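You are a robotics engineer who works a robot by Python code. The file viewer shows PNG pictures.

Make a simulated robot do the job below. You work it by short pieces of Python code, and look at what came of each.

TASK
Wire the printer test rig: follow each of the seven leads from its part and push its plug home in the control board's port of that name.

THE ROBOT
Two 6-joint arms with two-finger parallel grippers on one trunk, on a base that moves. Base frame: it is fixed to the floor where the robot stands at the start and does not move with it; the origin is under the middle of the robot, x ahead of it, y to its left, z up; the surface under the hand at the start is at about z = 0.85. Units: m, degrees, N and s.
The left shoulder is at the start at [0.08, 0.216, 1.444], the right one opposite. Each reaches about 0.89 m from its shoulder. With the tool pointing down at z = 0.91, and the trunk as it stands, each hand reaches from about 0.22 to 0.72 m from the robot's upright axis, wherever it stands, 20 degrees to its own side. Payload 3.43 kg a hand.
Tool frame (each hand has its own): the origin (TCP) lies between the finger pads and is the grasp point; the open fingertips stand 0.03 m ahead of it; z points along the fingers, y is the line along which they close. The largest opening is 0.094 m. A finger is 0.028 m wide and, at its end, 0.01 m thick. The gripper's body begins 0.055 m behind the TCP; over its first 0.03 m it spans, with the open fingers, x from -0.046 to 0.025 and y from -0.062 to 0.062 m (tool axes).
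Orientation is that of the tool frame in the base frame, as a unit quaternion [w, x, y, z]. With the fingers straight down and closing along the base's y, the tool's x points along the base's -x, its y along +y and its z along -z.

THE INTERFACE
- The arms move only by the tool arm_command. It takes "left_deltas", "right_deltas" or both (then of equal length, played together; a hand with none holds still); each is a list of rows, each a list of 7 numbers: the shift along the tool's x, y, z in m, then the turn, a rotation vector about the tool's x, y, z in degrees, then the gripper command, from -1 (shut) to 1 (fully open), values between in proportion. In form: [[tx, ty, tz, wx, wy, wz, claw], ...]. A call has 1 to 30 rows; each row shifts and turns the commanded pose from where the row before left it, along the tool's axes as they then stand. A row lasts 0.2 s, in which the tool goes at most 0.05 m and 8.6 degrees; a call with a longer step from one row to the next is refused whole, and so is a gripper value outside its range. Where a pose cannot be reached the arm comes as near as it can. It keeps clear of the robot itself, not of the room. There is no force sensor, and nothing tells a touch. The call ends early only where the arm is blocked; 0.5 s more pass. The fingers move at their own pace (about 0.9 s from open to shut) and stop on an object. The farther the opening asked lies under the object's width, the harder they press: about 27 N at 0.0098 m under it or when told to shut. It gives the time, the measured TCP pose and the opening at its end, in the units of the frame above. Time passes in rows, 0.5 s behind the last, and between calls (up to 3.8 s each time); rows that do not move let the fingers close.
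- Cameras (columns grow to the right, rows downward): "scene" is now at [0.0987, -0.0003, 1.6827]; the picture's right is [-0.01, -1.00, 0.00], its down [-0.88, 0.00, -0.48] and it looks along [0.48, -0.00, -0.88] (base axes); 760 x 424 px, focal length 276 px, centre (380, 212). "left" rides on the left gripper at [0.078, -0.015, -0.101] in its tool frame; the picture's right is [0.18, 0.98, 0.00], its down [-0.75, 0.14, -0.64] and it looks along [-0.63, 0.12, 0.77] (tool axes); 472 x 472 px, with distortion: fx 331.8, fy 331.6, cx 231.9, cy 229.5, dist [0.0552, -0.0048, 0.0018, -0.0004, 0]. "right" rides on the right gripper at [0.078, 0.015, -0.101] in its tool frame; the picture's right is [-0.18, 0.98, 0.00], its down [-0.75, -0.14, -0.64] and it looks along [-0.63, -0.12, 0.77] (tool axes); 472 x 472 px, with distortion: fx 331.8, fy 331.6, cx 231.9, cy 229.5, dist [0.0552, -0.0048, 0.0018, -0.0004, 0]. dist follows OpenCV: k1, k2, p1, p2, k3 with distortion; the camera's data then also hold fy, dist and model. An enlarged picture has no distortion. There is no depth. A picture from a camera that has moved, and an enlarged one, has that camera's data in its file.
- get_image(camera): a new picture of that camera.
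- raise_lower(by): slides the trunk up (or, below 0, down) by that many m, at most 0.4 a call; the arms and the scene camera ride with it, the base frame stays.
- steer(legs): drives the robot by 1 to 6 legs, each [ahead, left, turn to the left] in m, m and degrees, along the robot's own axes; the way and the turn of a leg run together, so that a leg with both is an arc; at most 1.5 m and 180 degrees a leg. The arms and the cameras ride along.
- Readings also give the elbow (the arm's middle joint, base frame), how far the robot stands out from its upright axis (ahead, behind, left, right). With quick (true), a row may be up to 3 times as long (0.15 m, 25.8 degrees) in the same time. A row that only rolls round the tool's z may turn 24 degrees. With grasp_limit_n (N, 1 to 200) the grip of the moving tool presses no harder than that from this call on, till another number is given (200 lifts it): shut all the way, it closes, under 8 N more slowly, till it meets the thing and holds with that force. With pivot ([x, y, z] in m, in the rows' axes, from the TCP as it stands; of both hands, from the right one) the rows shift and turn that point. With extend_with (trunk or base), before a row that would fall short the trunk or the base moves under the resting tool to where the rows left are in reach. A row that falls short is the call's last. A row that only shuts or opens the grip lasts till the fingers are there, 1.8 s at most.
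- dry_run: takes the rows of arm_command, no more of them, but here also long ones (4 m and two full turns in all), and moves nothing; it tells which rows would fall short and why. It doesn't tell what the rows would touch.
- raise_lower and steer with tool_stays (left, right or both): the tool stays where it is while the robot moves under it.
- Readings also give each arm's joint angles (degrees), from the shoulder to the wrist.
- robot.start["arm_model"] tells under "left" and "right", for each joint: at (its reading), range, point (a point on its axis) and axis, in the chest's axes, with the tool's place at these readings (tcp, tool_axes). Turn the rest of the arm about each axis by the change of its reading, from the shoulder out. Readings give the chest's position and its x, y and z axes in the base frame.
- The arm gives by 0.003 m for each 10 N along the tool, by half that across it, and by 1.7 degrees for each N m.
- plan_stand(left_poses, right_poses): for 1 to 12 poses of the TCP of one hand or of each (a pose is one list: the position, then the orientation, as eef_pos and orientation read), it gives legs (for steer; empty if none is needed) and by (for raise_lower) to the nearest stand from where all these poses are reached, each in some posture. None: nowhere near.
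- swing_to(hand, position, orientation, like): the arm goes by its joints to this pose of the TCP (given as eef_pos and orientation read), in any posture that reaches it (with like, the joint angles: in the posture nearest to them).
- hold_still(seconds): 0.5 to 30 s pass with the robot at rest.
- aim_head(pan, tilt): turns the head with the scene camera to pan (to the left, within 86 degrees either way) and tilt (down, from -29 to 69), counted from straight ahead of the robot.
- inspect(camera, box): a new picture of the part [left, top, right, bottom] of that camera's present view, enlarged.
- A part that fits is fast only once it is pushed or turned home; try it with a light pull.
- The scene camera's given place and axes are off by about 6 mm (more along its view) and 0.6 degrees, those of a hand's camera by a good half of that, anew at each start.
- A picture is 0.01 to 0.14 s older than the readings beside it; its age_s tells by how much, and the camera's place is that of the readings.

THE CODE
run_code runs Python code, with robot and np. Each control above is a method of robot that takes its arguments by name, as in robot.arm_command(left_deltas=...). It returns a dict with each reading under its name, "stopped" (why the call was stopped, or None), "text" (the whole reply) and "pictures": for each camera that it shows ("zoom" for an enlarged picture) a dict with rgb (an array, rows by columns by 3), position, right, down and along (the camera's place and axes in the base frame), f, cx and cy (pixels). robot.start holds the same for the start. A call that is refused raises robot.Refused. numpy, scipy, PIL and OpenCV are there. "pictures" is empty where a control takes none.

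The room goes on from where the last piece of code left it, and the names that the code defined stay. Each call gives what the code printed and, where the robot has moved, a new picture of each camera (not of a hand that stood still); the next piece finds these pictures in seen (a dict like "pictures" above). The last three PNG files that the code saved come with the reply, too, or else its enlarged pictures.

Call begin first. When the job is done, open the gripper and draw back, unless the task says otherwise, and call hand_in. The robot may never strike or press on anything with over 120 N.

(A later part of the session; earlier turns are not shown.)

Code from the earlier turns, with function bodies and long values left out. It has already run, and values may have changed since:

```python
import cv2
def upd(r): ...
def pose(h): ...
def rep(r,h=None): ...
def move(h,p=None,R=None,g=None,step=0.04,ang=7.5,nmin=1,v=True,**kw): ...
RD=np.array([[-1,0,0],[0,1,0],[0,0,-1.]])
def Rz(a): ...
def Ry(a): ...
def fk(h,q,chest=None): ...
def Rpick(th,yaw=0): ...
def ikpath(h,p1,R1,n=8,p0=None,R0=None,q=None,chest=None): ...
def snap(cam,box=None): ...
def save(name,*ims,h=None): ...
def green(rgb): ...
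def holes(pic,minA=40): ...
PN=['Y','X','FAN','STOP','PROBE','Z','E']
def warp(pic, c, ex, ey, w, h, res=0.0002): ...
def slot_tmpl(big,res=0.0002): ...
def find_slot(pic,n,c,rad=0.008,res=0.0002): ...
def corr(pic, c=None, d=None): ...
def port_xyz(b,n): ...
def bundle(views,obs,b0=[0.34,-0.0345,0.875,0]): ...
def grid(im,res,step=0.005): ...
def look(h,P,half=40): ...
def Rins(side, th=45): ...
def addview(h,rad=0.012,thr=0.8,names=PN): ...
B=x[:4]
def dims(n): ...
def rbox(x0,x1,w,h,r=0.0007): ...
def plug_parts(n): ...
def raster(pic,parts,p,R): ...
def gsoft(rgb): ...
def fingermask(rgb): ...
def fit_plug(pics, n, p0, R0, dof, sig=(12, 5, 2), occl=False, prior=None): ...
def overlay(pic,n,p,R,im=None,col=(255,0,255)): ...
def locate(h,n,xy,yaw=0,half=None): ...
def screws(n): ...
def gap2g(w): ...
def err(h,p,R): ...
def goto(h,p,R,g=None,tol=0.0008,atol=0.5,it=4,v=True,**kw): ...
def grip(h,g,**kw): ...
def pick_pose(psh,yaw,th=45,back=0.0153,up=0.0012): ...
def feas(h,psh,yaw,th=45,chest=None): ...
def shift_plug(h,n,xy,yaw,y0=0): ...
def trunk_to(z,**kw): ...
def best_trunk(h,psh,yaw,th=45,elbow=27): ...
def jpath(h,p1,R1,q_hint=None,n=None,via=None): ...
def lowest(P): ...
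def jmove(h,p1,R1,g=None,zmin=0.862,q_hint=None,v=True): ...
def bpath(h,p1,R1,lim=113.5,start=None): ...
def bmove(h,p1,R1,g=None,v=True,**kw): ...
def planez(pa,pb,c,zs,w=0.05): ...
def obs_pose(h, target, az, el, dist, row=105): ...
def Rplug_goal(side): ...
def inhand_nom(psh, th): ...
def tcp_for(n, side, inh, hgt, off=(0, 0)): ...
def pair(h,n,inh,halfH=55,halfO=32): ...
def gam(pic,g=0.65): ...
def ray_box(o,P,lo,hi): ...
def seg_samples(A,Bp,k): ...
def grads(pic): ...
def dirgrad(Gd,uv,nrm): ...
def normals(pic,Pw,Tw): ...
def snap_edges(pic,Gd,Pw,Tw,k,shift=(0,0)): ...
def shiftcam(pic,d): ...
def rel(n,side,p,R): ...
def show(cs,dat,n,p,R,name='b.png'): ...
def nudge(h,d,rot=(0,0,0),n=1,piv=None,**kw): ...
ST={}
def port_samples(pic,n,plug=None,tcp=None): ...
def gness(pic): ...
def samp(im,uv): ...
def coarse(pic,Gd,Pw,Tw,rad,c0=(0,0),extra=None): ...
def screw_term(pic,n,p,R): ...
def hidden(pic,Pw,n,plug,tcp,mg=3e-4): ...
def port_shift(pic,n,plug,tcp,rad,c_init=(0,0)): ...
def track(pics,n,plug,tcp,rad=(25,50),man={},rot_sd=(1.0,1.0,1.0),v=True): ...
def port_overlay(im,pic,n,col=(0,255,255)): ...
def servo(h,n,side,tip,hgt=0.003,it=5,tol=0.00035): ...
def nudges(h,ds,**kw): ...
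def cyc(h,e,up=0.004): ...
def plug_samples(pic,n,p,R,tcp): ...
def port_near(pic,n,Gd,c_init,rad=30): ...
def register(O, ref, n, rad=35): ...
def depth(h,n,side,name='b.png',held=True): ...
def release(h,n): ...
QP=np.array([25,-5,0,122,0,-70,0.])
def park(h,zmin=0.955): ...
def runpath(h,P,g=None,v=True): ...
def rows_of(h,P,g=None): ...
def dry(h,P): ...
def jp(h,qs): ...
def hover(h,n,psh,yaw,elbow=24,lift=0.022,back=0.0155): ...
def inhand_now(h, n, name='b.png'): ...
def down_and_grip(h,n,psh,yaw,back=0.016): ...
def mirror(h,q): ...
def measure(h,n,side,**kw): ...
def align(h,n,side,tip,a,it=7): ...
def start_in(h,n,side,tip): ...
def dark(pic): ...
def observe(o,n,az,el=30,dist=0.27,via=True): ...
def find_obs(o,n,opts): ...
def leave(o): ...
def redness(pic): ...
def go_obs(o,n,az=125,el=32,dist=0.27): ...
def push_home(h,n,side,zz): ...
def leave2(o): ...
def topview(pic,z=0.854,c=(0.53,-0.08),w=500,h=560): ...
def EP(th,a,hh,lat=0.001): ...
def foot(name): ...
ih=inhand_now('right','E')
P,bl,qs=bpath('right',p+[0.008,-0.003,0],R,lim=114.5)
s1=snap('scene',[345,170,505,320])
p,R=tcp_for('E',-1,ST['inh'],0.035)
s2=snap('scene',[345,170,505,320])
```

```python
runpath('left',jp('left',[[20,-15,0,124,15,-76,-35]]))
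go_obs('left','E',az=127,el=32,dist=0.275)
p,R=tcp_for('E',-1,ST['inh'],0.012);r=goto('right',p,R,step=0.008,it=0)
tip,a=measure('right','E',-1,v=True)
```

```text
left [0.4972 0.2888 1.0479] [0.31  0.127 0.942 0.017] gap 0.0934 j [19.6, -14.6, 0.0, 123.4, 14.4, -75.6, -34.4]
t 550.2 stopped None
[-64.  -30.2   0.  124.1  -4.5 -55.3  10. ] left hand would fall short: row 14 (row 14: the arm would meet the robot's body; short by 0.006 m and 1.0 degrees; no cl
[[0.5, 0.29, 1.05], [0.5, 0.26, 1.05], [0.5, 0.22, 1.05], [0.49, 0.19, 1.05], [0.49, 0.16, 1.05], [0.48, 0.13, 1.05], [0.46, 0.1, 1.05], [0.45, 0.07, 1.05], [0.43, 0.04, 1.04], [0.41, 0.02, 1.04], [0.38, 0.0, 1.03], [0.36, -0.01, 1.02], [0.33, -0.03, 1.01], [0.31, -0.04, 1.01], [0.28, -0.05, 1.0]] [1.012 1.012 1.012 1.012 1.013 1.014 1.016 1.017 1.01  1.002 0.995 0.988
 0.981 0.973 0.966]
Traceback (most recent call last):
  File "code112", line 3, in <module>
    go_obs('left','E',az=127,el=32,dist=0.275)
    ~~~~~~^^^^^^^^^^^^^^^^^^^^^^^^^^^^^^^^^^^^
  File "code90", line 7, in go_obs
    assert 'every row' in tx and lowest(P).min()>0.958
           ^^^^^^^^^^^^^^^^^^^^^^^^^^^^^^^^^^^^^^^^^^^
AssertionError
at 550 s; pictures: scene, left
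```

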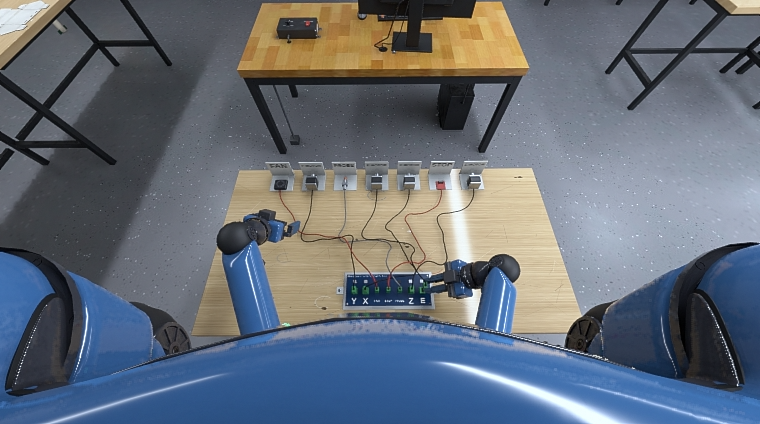

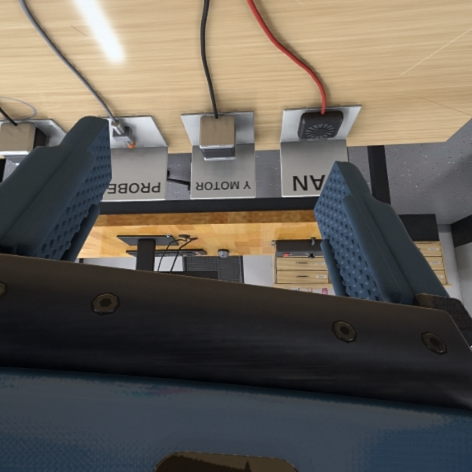

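```python
go_obs('left','E',az=122,el=33,dist=0.275)
p,R=tcp_for('E',-1,ST['inh'],0.012);r=goto('right',p,R,step=0.008,it=0)
tip,a=measure('right','E',-1,v=True)
```

```text
[-56.9 -29.5   0.  124.5   4.6 -57.3  -4.5] every row is in reach
[[0.5, 0.29, 1.05], [0.5, 0.26, 1.05], [0.5, 0.22, 1.05], [0.49, 0.19, 1.05], [0.49, 0.16, 1.05], [0.48, 0.13, 1.05], [0.47, 0.1, 1.05], [0.45, 0.07, 1.05], [0.43, 0.05, 1.04], [0.41, 0.03, 1.04], [0.39, 0.01, 1.03], [0.37, -0.01, 1.02], [0.34, -0.02, 1.02], [0.31, -0.04, 1.01], [0.29, -0.04, 1.0]] [1.012 1.012 1.013 1.014 1.015 1.016 1.017 1.019 1.012 1.004 0.997 0.991
 0.983 0.976 0.969]
left [ 0.2849 -0.04    1.0036] [ 0.27   0.475  0.818 -0.177] gap 0.0934 j [-56.7, -30.3, 0.0, 125.1, 5.0, -57.4, -4.8]
t 553.6 stopped None
right at [ 0.3459 -0.161   0.9221] err [-1.3 -1.6  0.5] [ 0.03 -0.13 -0.18] gap 0.0179 
cam 0 port shift [6.6 6.8] 0.93 plug shift [ 6. 16.] 0.79
cam 1 port shift [-5.5 -8.7] 0.97 plug shift [-2. -2.] 0.8
tip rel port mm [ 1.14  1.93 12.32] rot deg [-0.76  0.25  0.07]
   inliers [0.93 0.97 0.73 0.69] OK tcp [ 0.3457 -0.161   0.9221] inhand [ 0.2 -0.2 36.4] 44.3
at 555 s; pictures: scene, right, left, b.png
```

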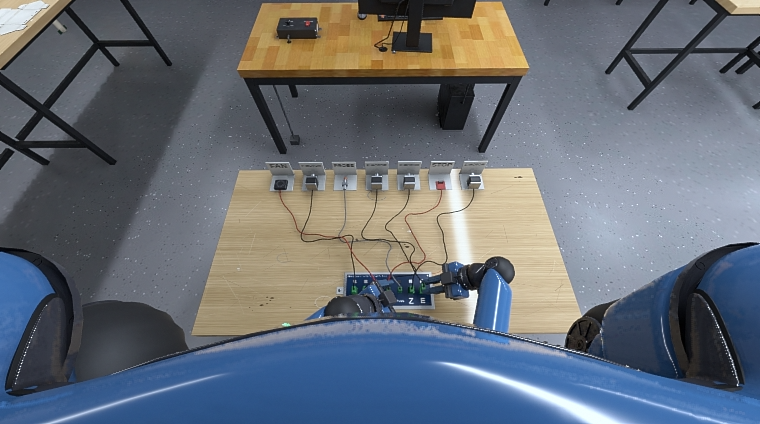

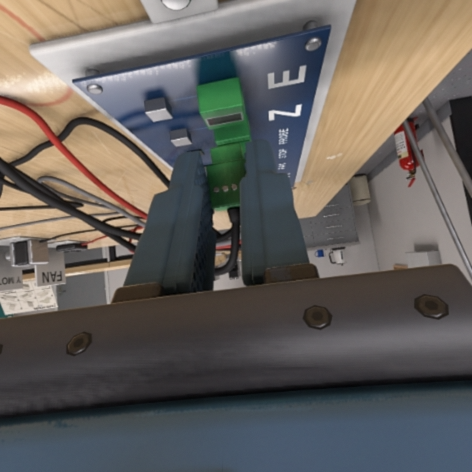

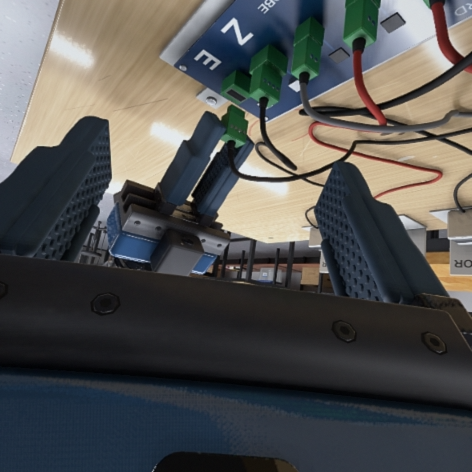

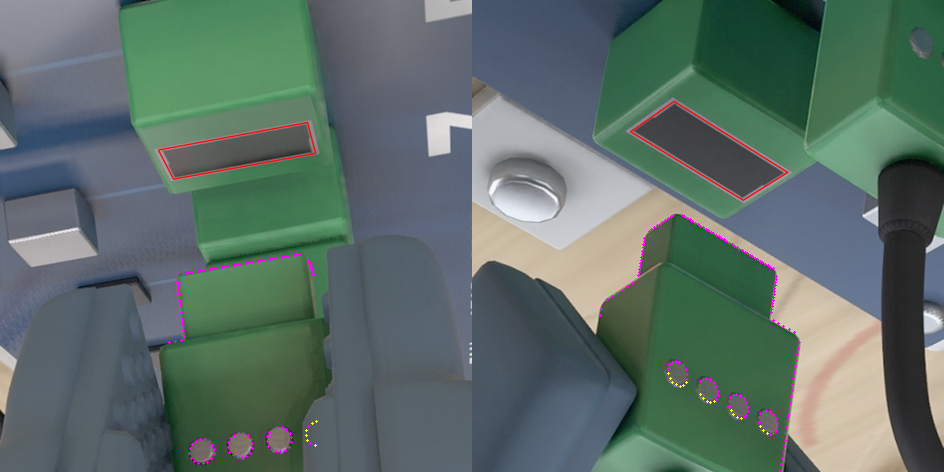

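```python
ST['inh']=inhand_nom([0.0004,0,0.0368],44.7)
tip=align('right','E',-1,tip,a,it=9)
zz=start_in('right','E',-1,tip)
if zz<0.0067: print(push_home('right','E',-1,zz))
```

```text
tip rel port mm [1.22 1.09 7.05] rot deg [-0.09  0.23  0.33]
   inliers [0.93 0.97 0.76 0.63] OK tcp [ 0.3454 -0.1614  0.9166] inhand [ 0.4 -0.6 35.9] 44.9
tip rel port mm [0.44 0.3  1.84] rot deg [ 0.4  -0.04  0.04]
   inliers [0.9  0.93 0.58 0.61] OK tcp [ 0.3449 -0.1627  0.9125] inhand [ 0.9 -0.3 37. ] 45.4
E: shoulder above port 5.8 mm, score 0.78 shift [-2.  0.] port [-5.  -9.4] 0.88 tcp [ 0.3434 -0.1633  0.9082] gap 0.0179
E: shoulder above port 4.0 mm, score 0.81 shift [0. 0.] port [-5.2 -8.2] 0.87 tcp [ 0.344  -0.1632  0.9071] gap 0.0179
E: shoulder above port -0.2 mm, score 0.80 shift [-2.  0.] port [-5.  -9.4] 0.58 tcp [ 0.3437 -0.1625  0.9019] gap 0.0179
overdrive 2.0
E: shoulder above port -0.2 mm, score 0.81 shift [-2.  0.] port [ 3.6 -1.7] 0.60 tcp [ 0.3438 -0.1626  0.9018] gap 0.0179
E: shoulder above port -0.2 mm, score 0.84 shift [0. 0.] port [-5.6 -5.9] 0.60 tcp [ 0.3438 -0.1623  0.9021] gap 0.0179
(np.float64(-0.0002000000000000001), np.float64(-0.0002000000000000001))
at 565 s; pictures: scene, right, a.png, b.png
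```

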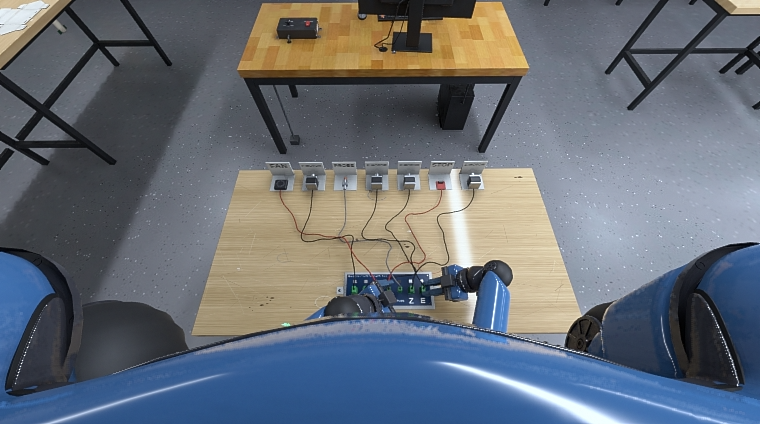

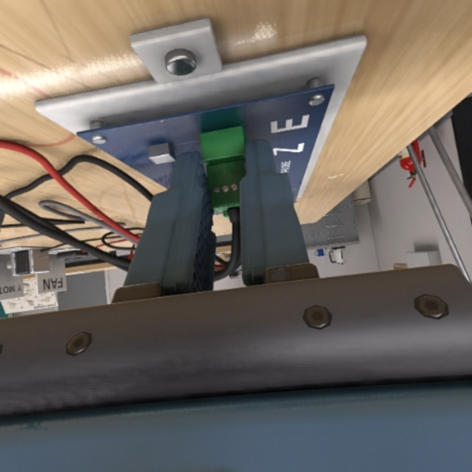

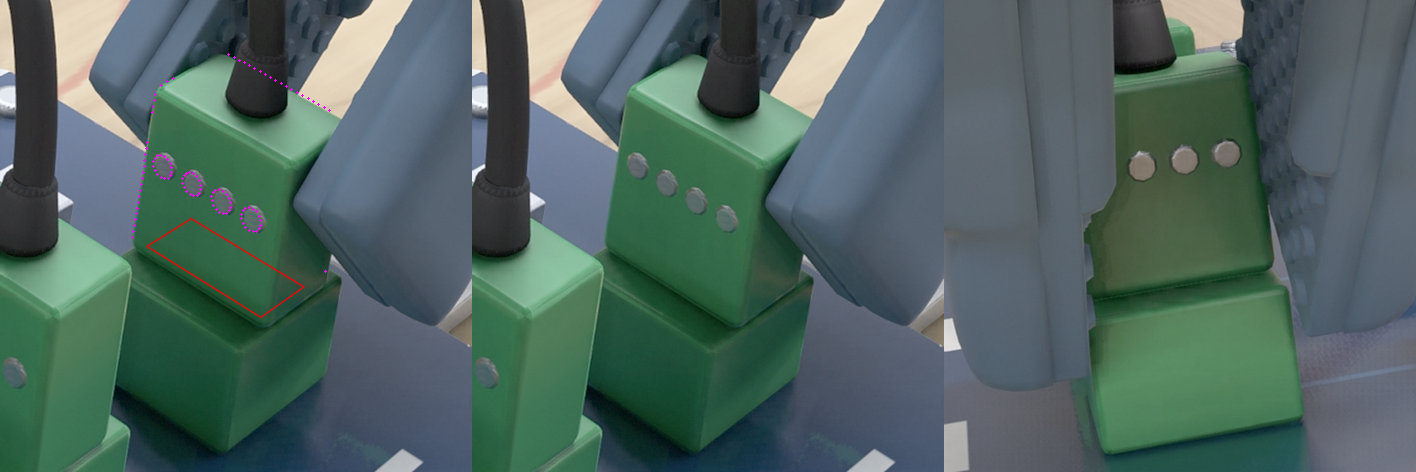

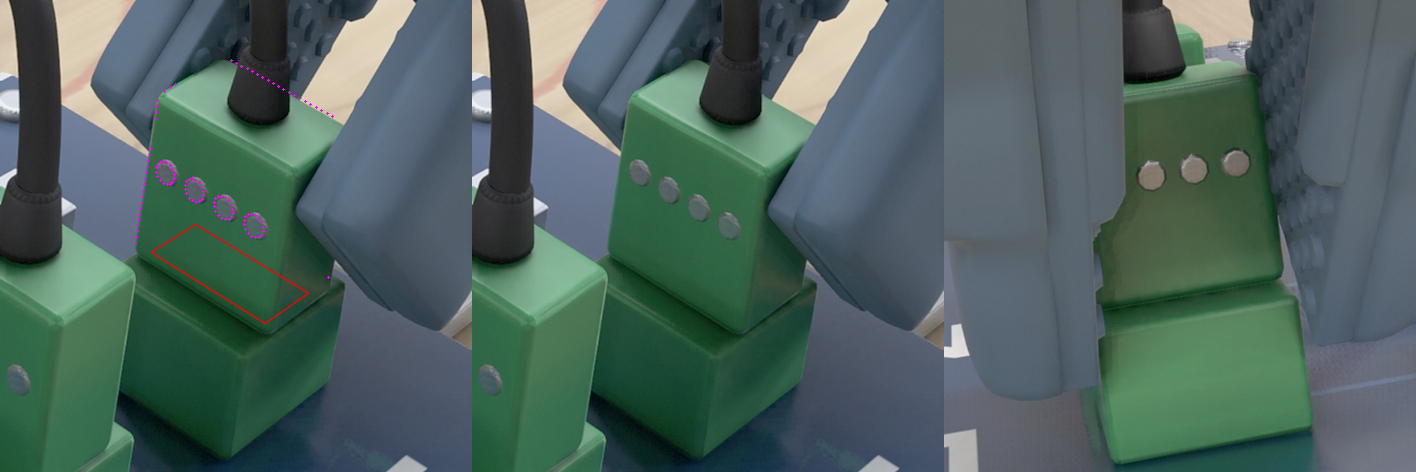

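```python
r=grip('right',gap2g(0.032));t,R=pose('right')
nudge('right',-R[:,2]*0.025,n=4);nudge('right',-R[:,2]*0.03+[0.004,0,0],n=4)
zz=depth('right','E',-1,'b.png',held=False)
P,bl,qs=bpath('right',pose('right')[0]+[0.03,-0.005,0.04],pose('right')[1],lim=114.9);print(dry('right',P),qs[-1])
runpath('right',P)
r=bmove('right',[0.45,-0.30,1.04],Rz(45)@Ry(-25)@RD,1.0)
runpath('right',jp('right',[QP+[10,0,0,0,0,0,0]]),1.0)
leave2('left')
sc=snap('scene',[335,260,445,320]);save('a.png',sc)
```

```text
gap 0.032 None
E: shoulder above port -0.4 mm, score 0.81 shift [-1.  0.] port [-4.8 -4.5] 0.71 tcp [ 0.3475 -0.2029  0.9383] gap 0.032
every row is in reach [  29.   -12.3    0.   104.9   41.8 -112.1 -109.8]
right [ 0.3769 -0.2067  0.9793] [-0.272  0.654 -0.652 -0.271] gap 0.032 j [29.0, -12.5, 0.0, 105.2, 42.0, -112.2, -109.6]
t 570.2 stopped None
bulge 0 low 0.948 [  29.4   -8.5    0.   120.1   24.7 -103.1  -66.9]
right [ 0.4471 -0.3011  1.0396] [ 0.199 -0.372  0.903  0.082] gap 0.0939 j [29.6, -8.9, 0.0, 120.5, 24.5, -103.2, -66.8]
t 572.7 stopped None
right [ 0.5101 -0.4804  1.1134] [ 0.382  0.275  0.875 -0.117] gap 0.0939 j [35.0, -4.7, 0.0, 121.5, 0.3, -69.9, 0.0]
t 575.5 stopped None
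left [0.509  0.4724 1.1169] [ 0.381 -0.278  0.874  0.12 ] gap 0.0934 j [34.9, -4.9, 0.0, 122.4, -0.1, -70.3, 0.3]
t 580.1 stopped None
at 580 s; pictures: scene, right, left, b.png, a.png
```

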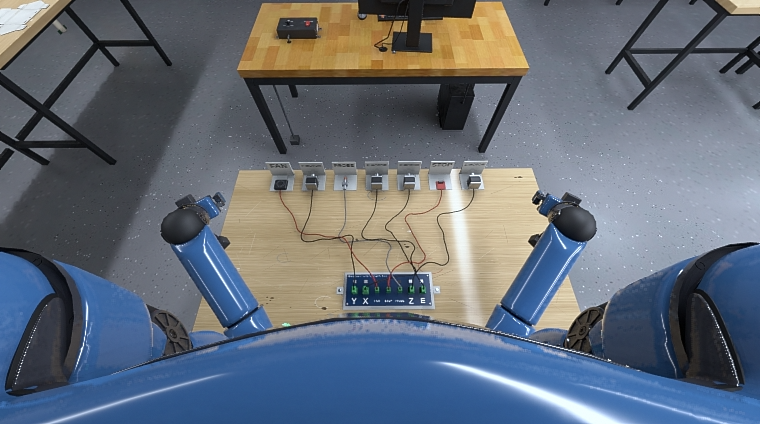

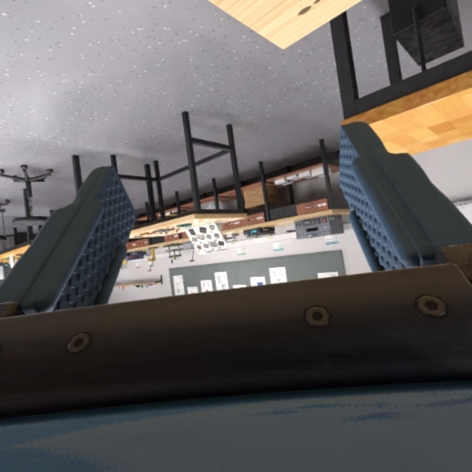

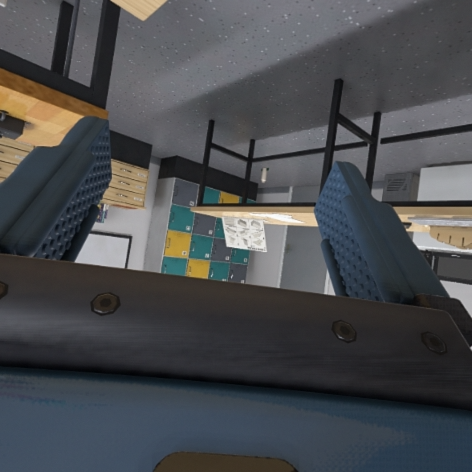

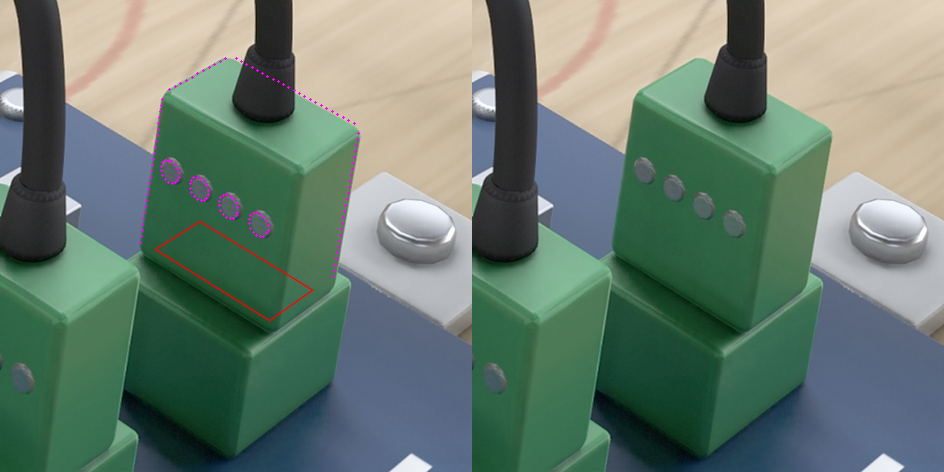

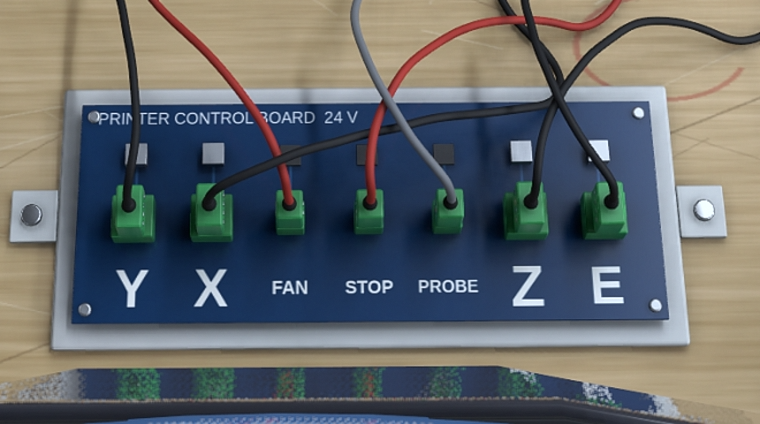

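```python
runpath('left',jp('left',[[20,-15,0,124,15,-76,-35]]))
go_obs('left','FAN',az=132,el=33,dist=0.28)
upd(robot.hold_still(seconds=2.0))
ims=[]
for n in PN:
    c=port_xyz(B,n)+[0,0,0.004];pp=corr(snap('left'));dd=np.linalg.norm(pp['position']-c)
    z=look('left',c,max(14,332*0.024/dd));ims.append(cv2.resize(np.ascontiguousarray(np.rot90(gam(z)['rgb'],2)),(360,360),interpolation=cv2.INTER_AREA))
    cv2.putText(ims[-1],n,(8,28),cv2.FONT_HERSHEY_SIMPLEX,0.9,(255,255,0),2)
save('a.png',*ims[:4]);save('b.png',*ims[4:])
```

```text
left [0.4922 0.2934 1.0482] [0.312 0.135 0.94  0.014] gap 0.0934 j [21.3, -15.2, 0.0, 123.7, 16.0, -75.7, -36.9]
t 581.8 stopped None
[-18.9 -48.8   0.  132.   25.6 -53.3 -41.2] every row is in reach
[[0.49, 0.29, 1.05], [0.48, 0.25, 1.04], [0.45, 0.21, 1.03], [0.43, 0.18, 1.02], [0.4, 0.15, 1.01], [0.37, 0.13, 1.01], [0.34, 0.11, 1.01], [0.3, 0.1, 1.0], [0.27, 0.09, 1.0]] [1.013 1.002 0.993 0.986 0.981 0.976 0.974 0.972 0.972]
left [0.2725 0.0915 1.0059] [ 0.286  0.398  0.857 -0.157] gap 0.0934 j [-18.3, -48.5, 0.0, 132.1, 26.1, -54.0, -41.4]
t 584.1 stopped None
at 586 s; pictures: scene, left, a.png, b.png
```

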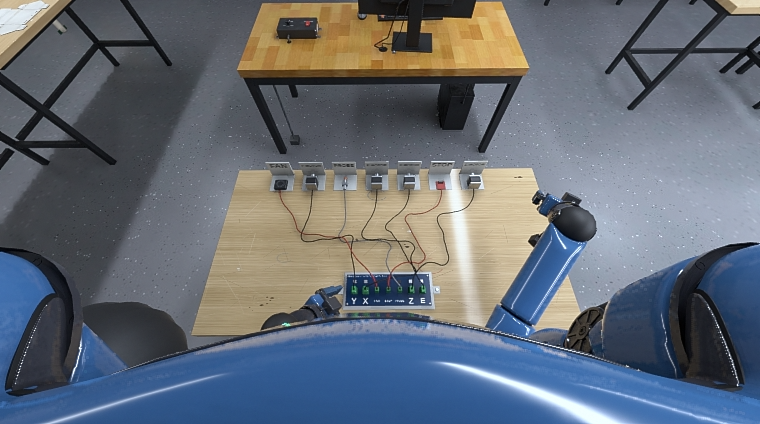

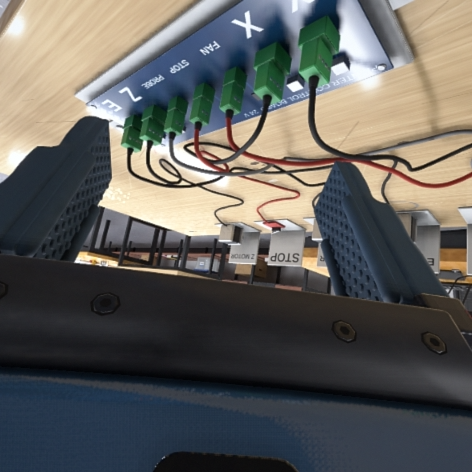

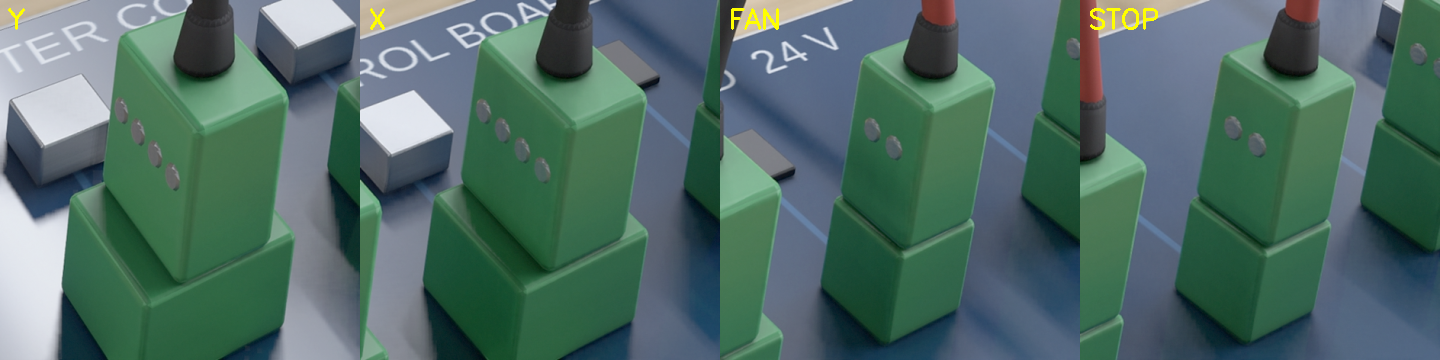

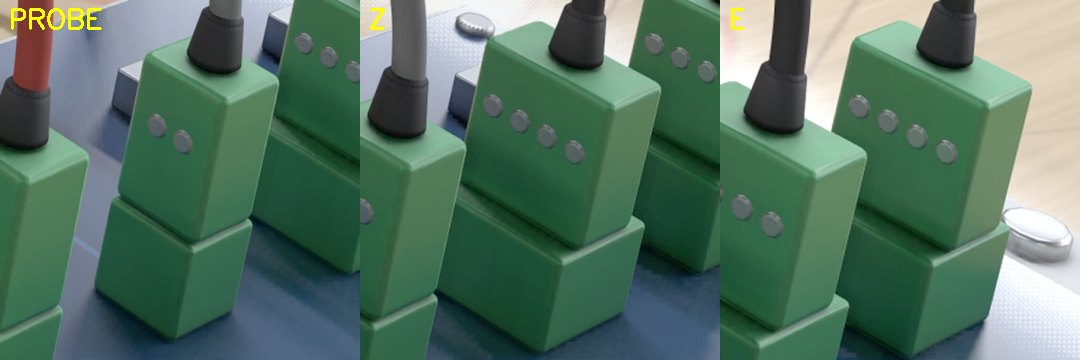

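```python
leave2('left')
r=upd(robot.hold_still(seconds=2.0));rep(r)
s1=snap('scene',[255,152,505,312]);s2=snap('scene',[335,225,455,310]);save('a.png',s1);save('b.png',s2)
```

```text
left [0.5039 0.4698 1.1149] [ 0.38  -0.277  0.874  0.122] gap 0.0934 j [34.8, -5.9, 0.0, 123.0, -0.3, -70.0, 0.2]
t 589.8 stopped None
left [0.5048 0.4687 1.1138] [ 0.38  -0.275  0.875  0.122] gap 0.0934 j [34.7, -6.0, 0.0, 123.0, -0.5, -69.9, 0.2]
right [ 0.5105 -0.4809  1.1137] [ 0.381  0.275  0.875 -0.12 ] gap 0.0939 j [35.0, -4.8, 0.0, 121.7, 0.3, -70.0, -0.2]
t 591.8 stopped None
at 592 s; pictures: scene, left, a.png, b.png
```

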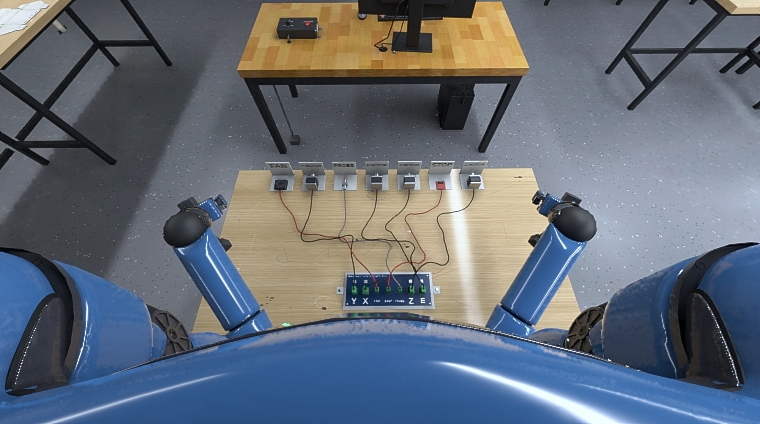

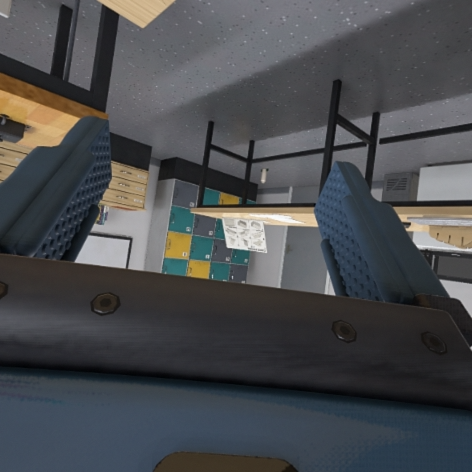

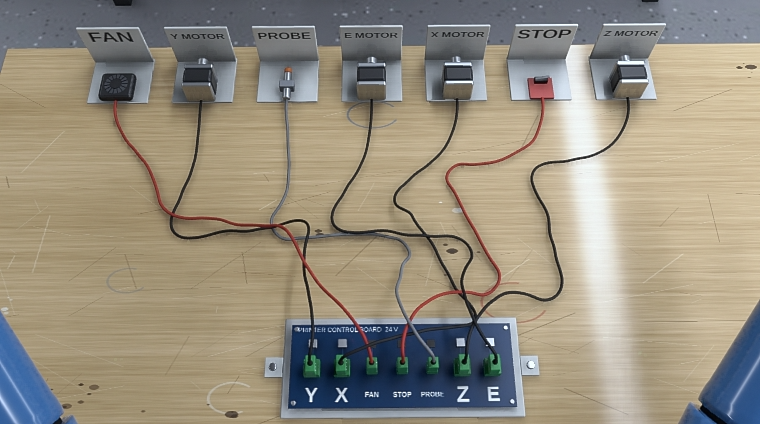

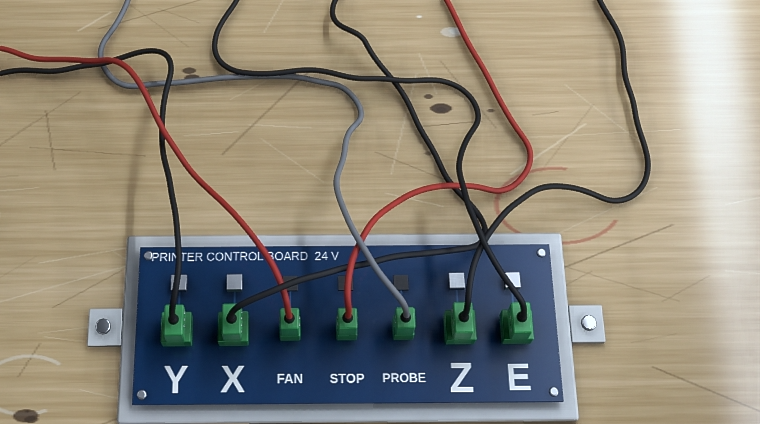

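Request:
hand_in()

```text
Handed in.
```

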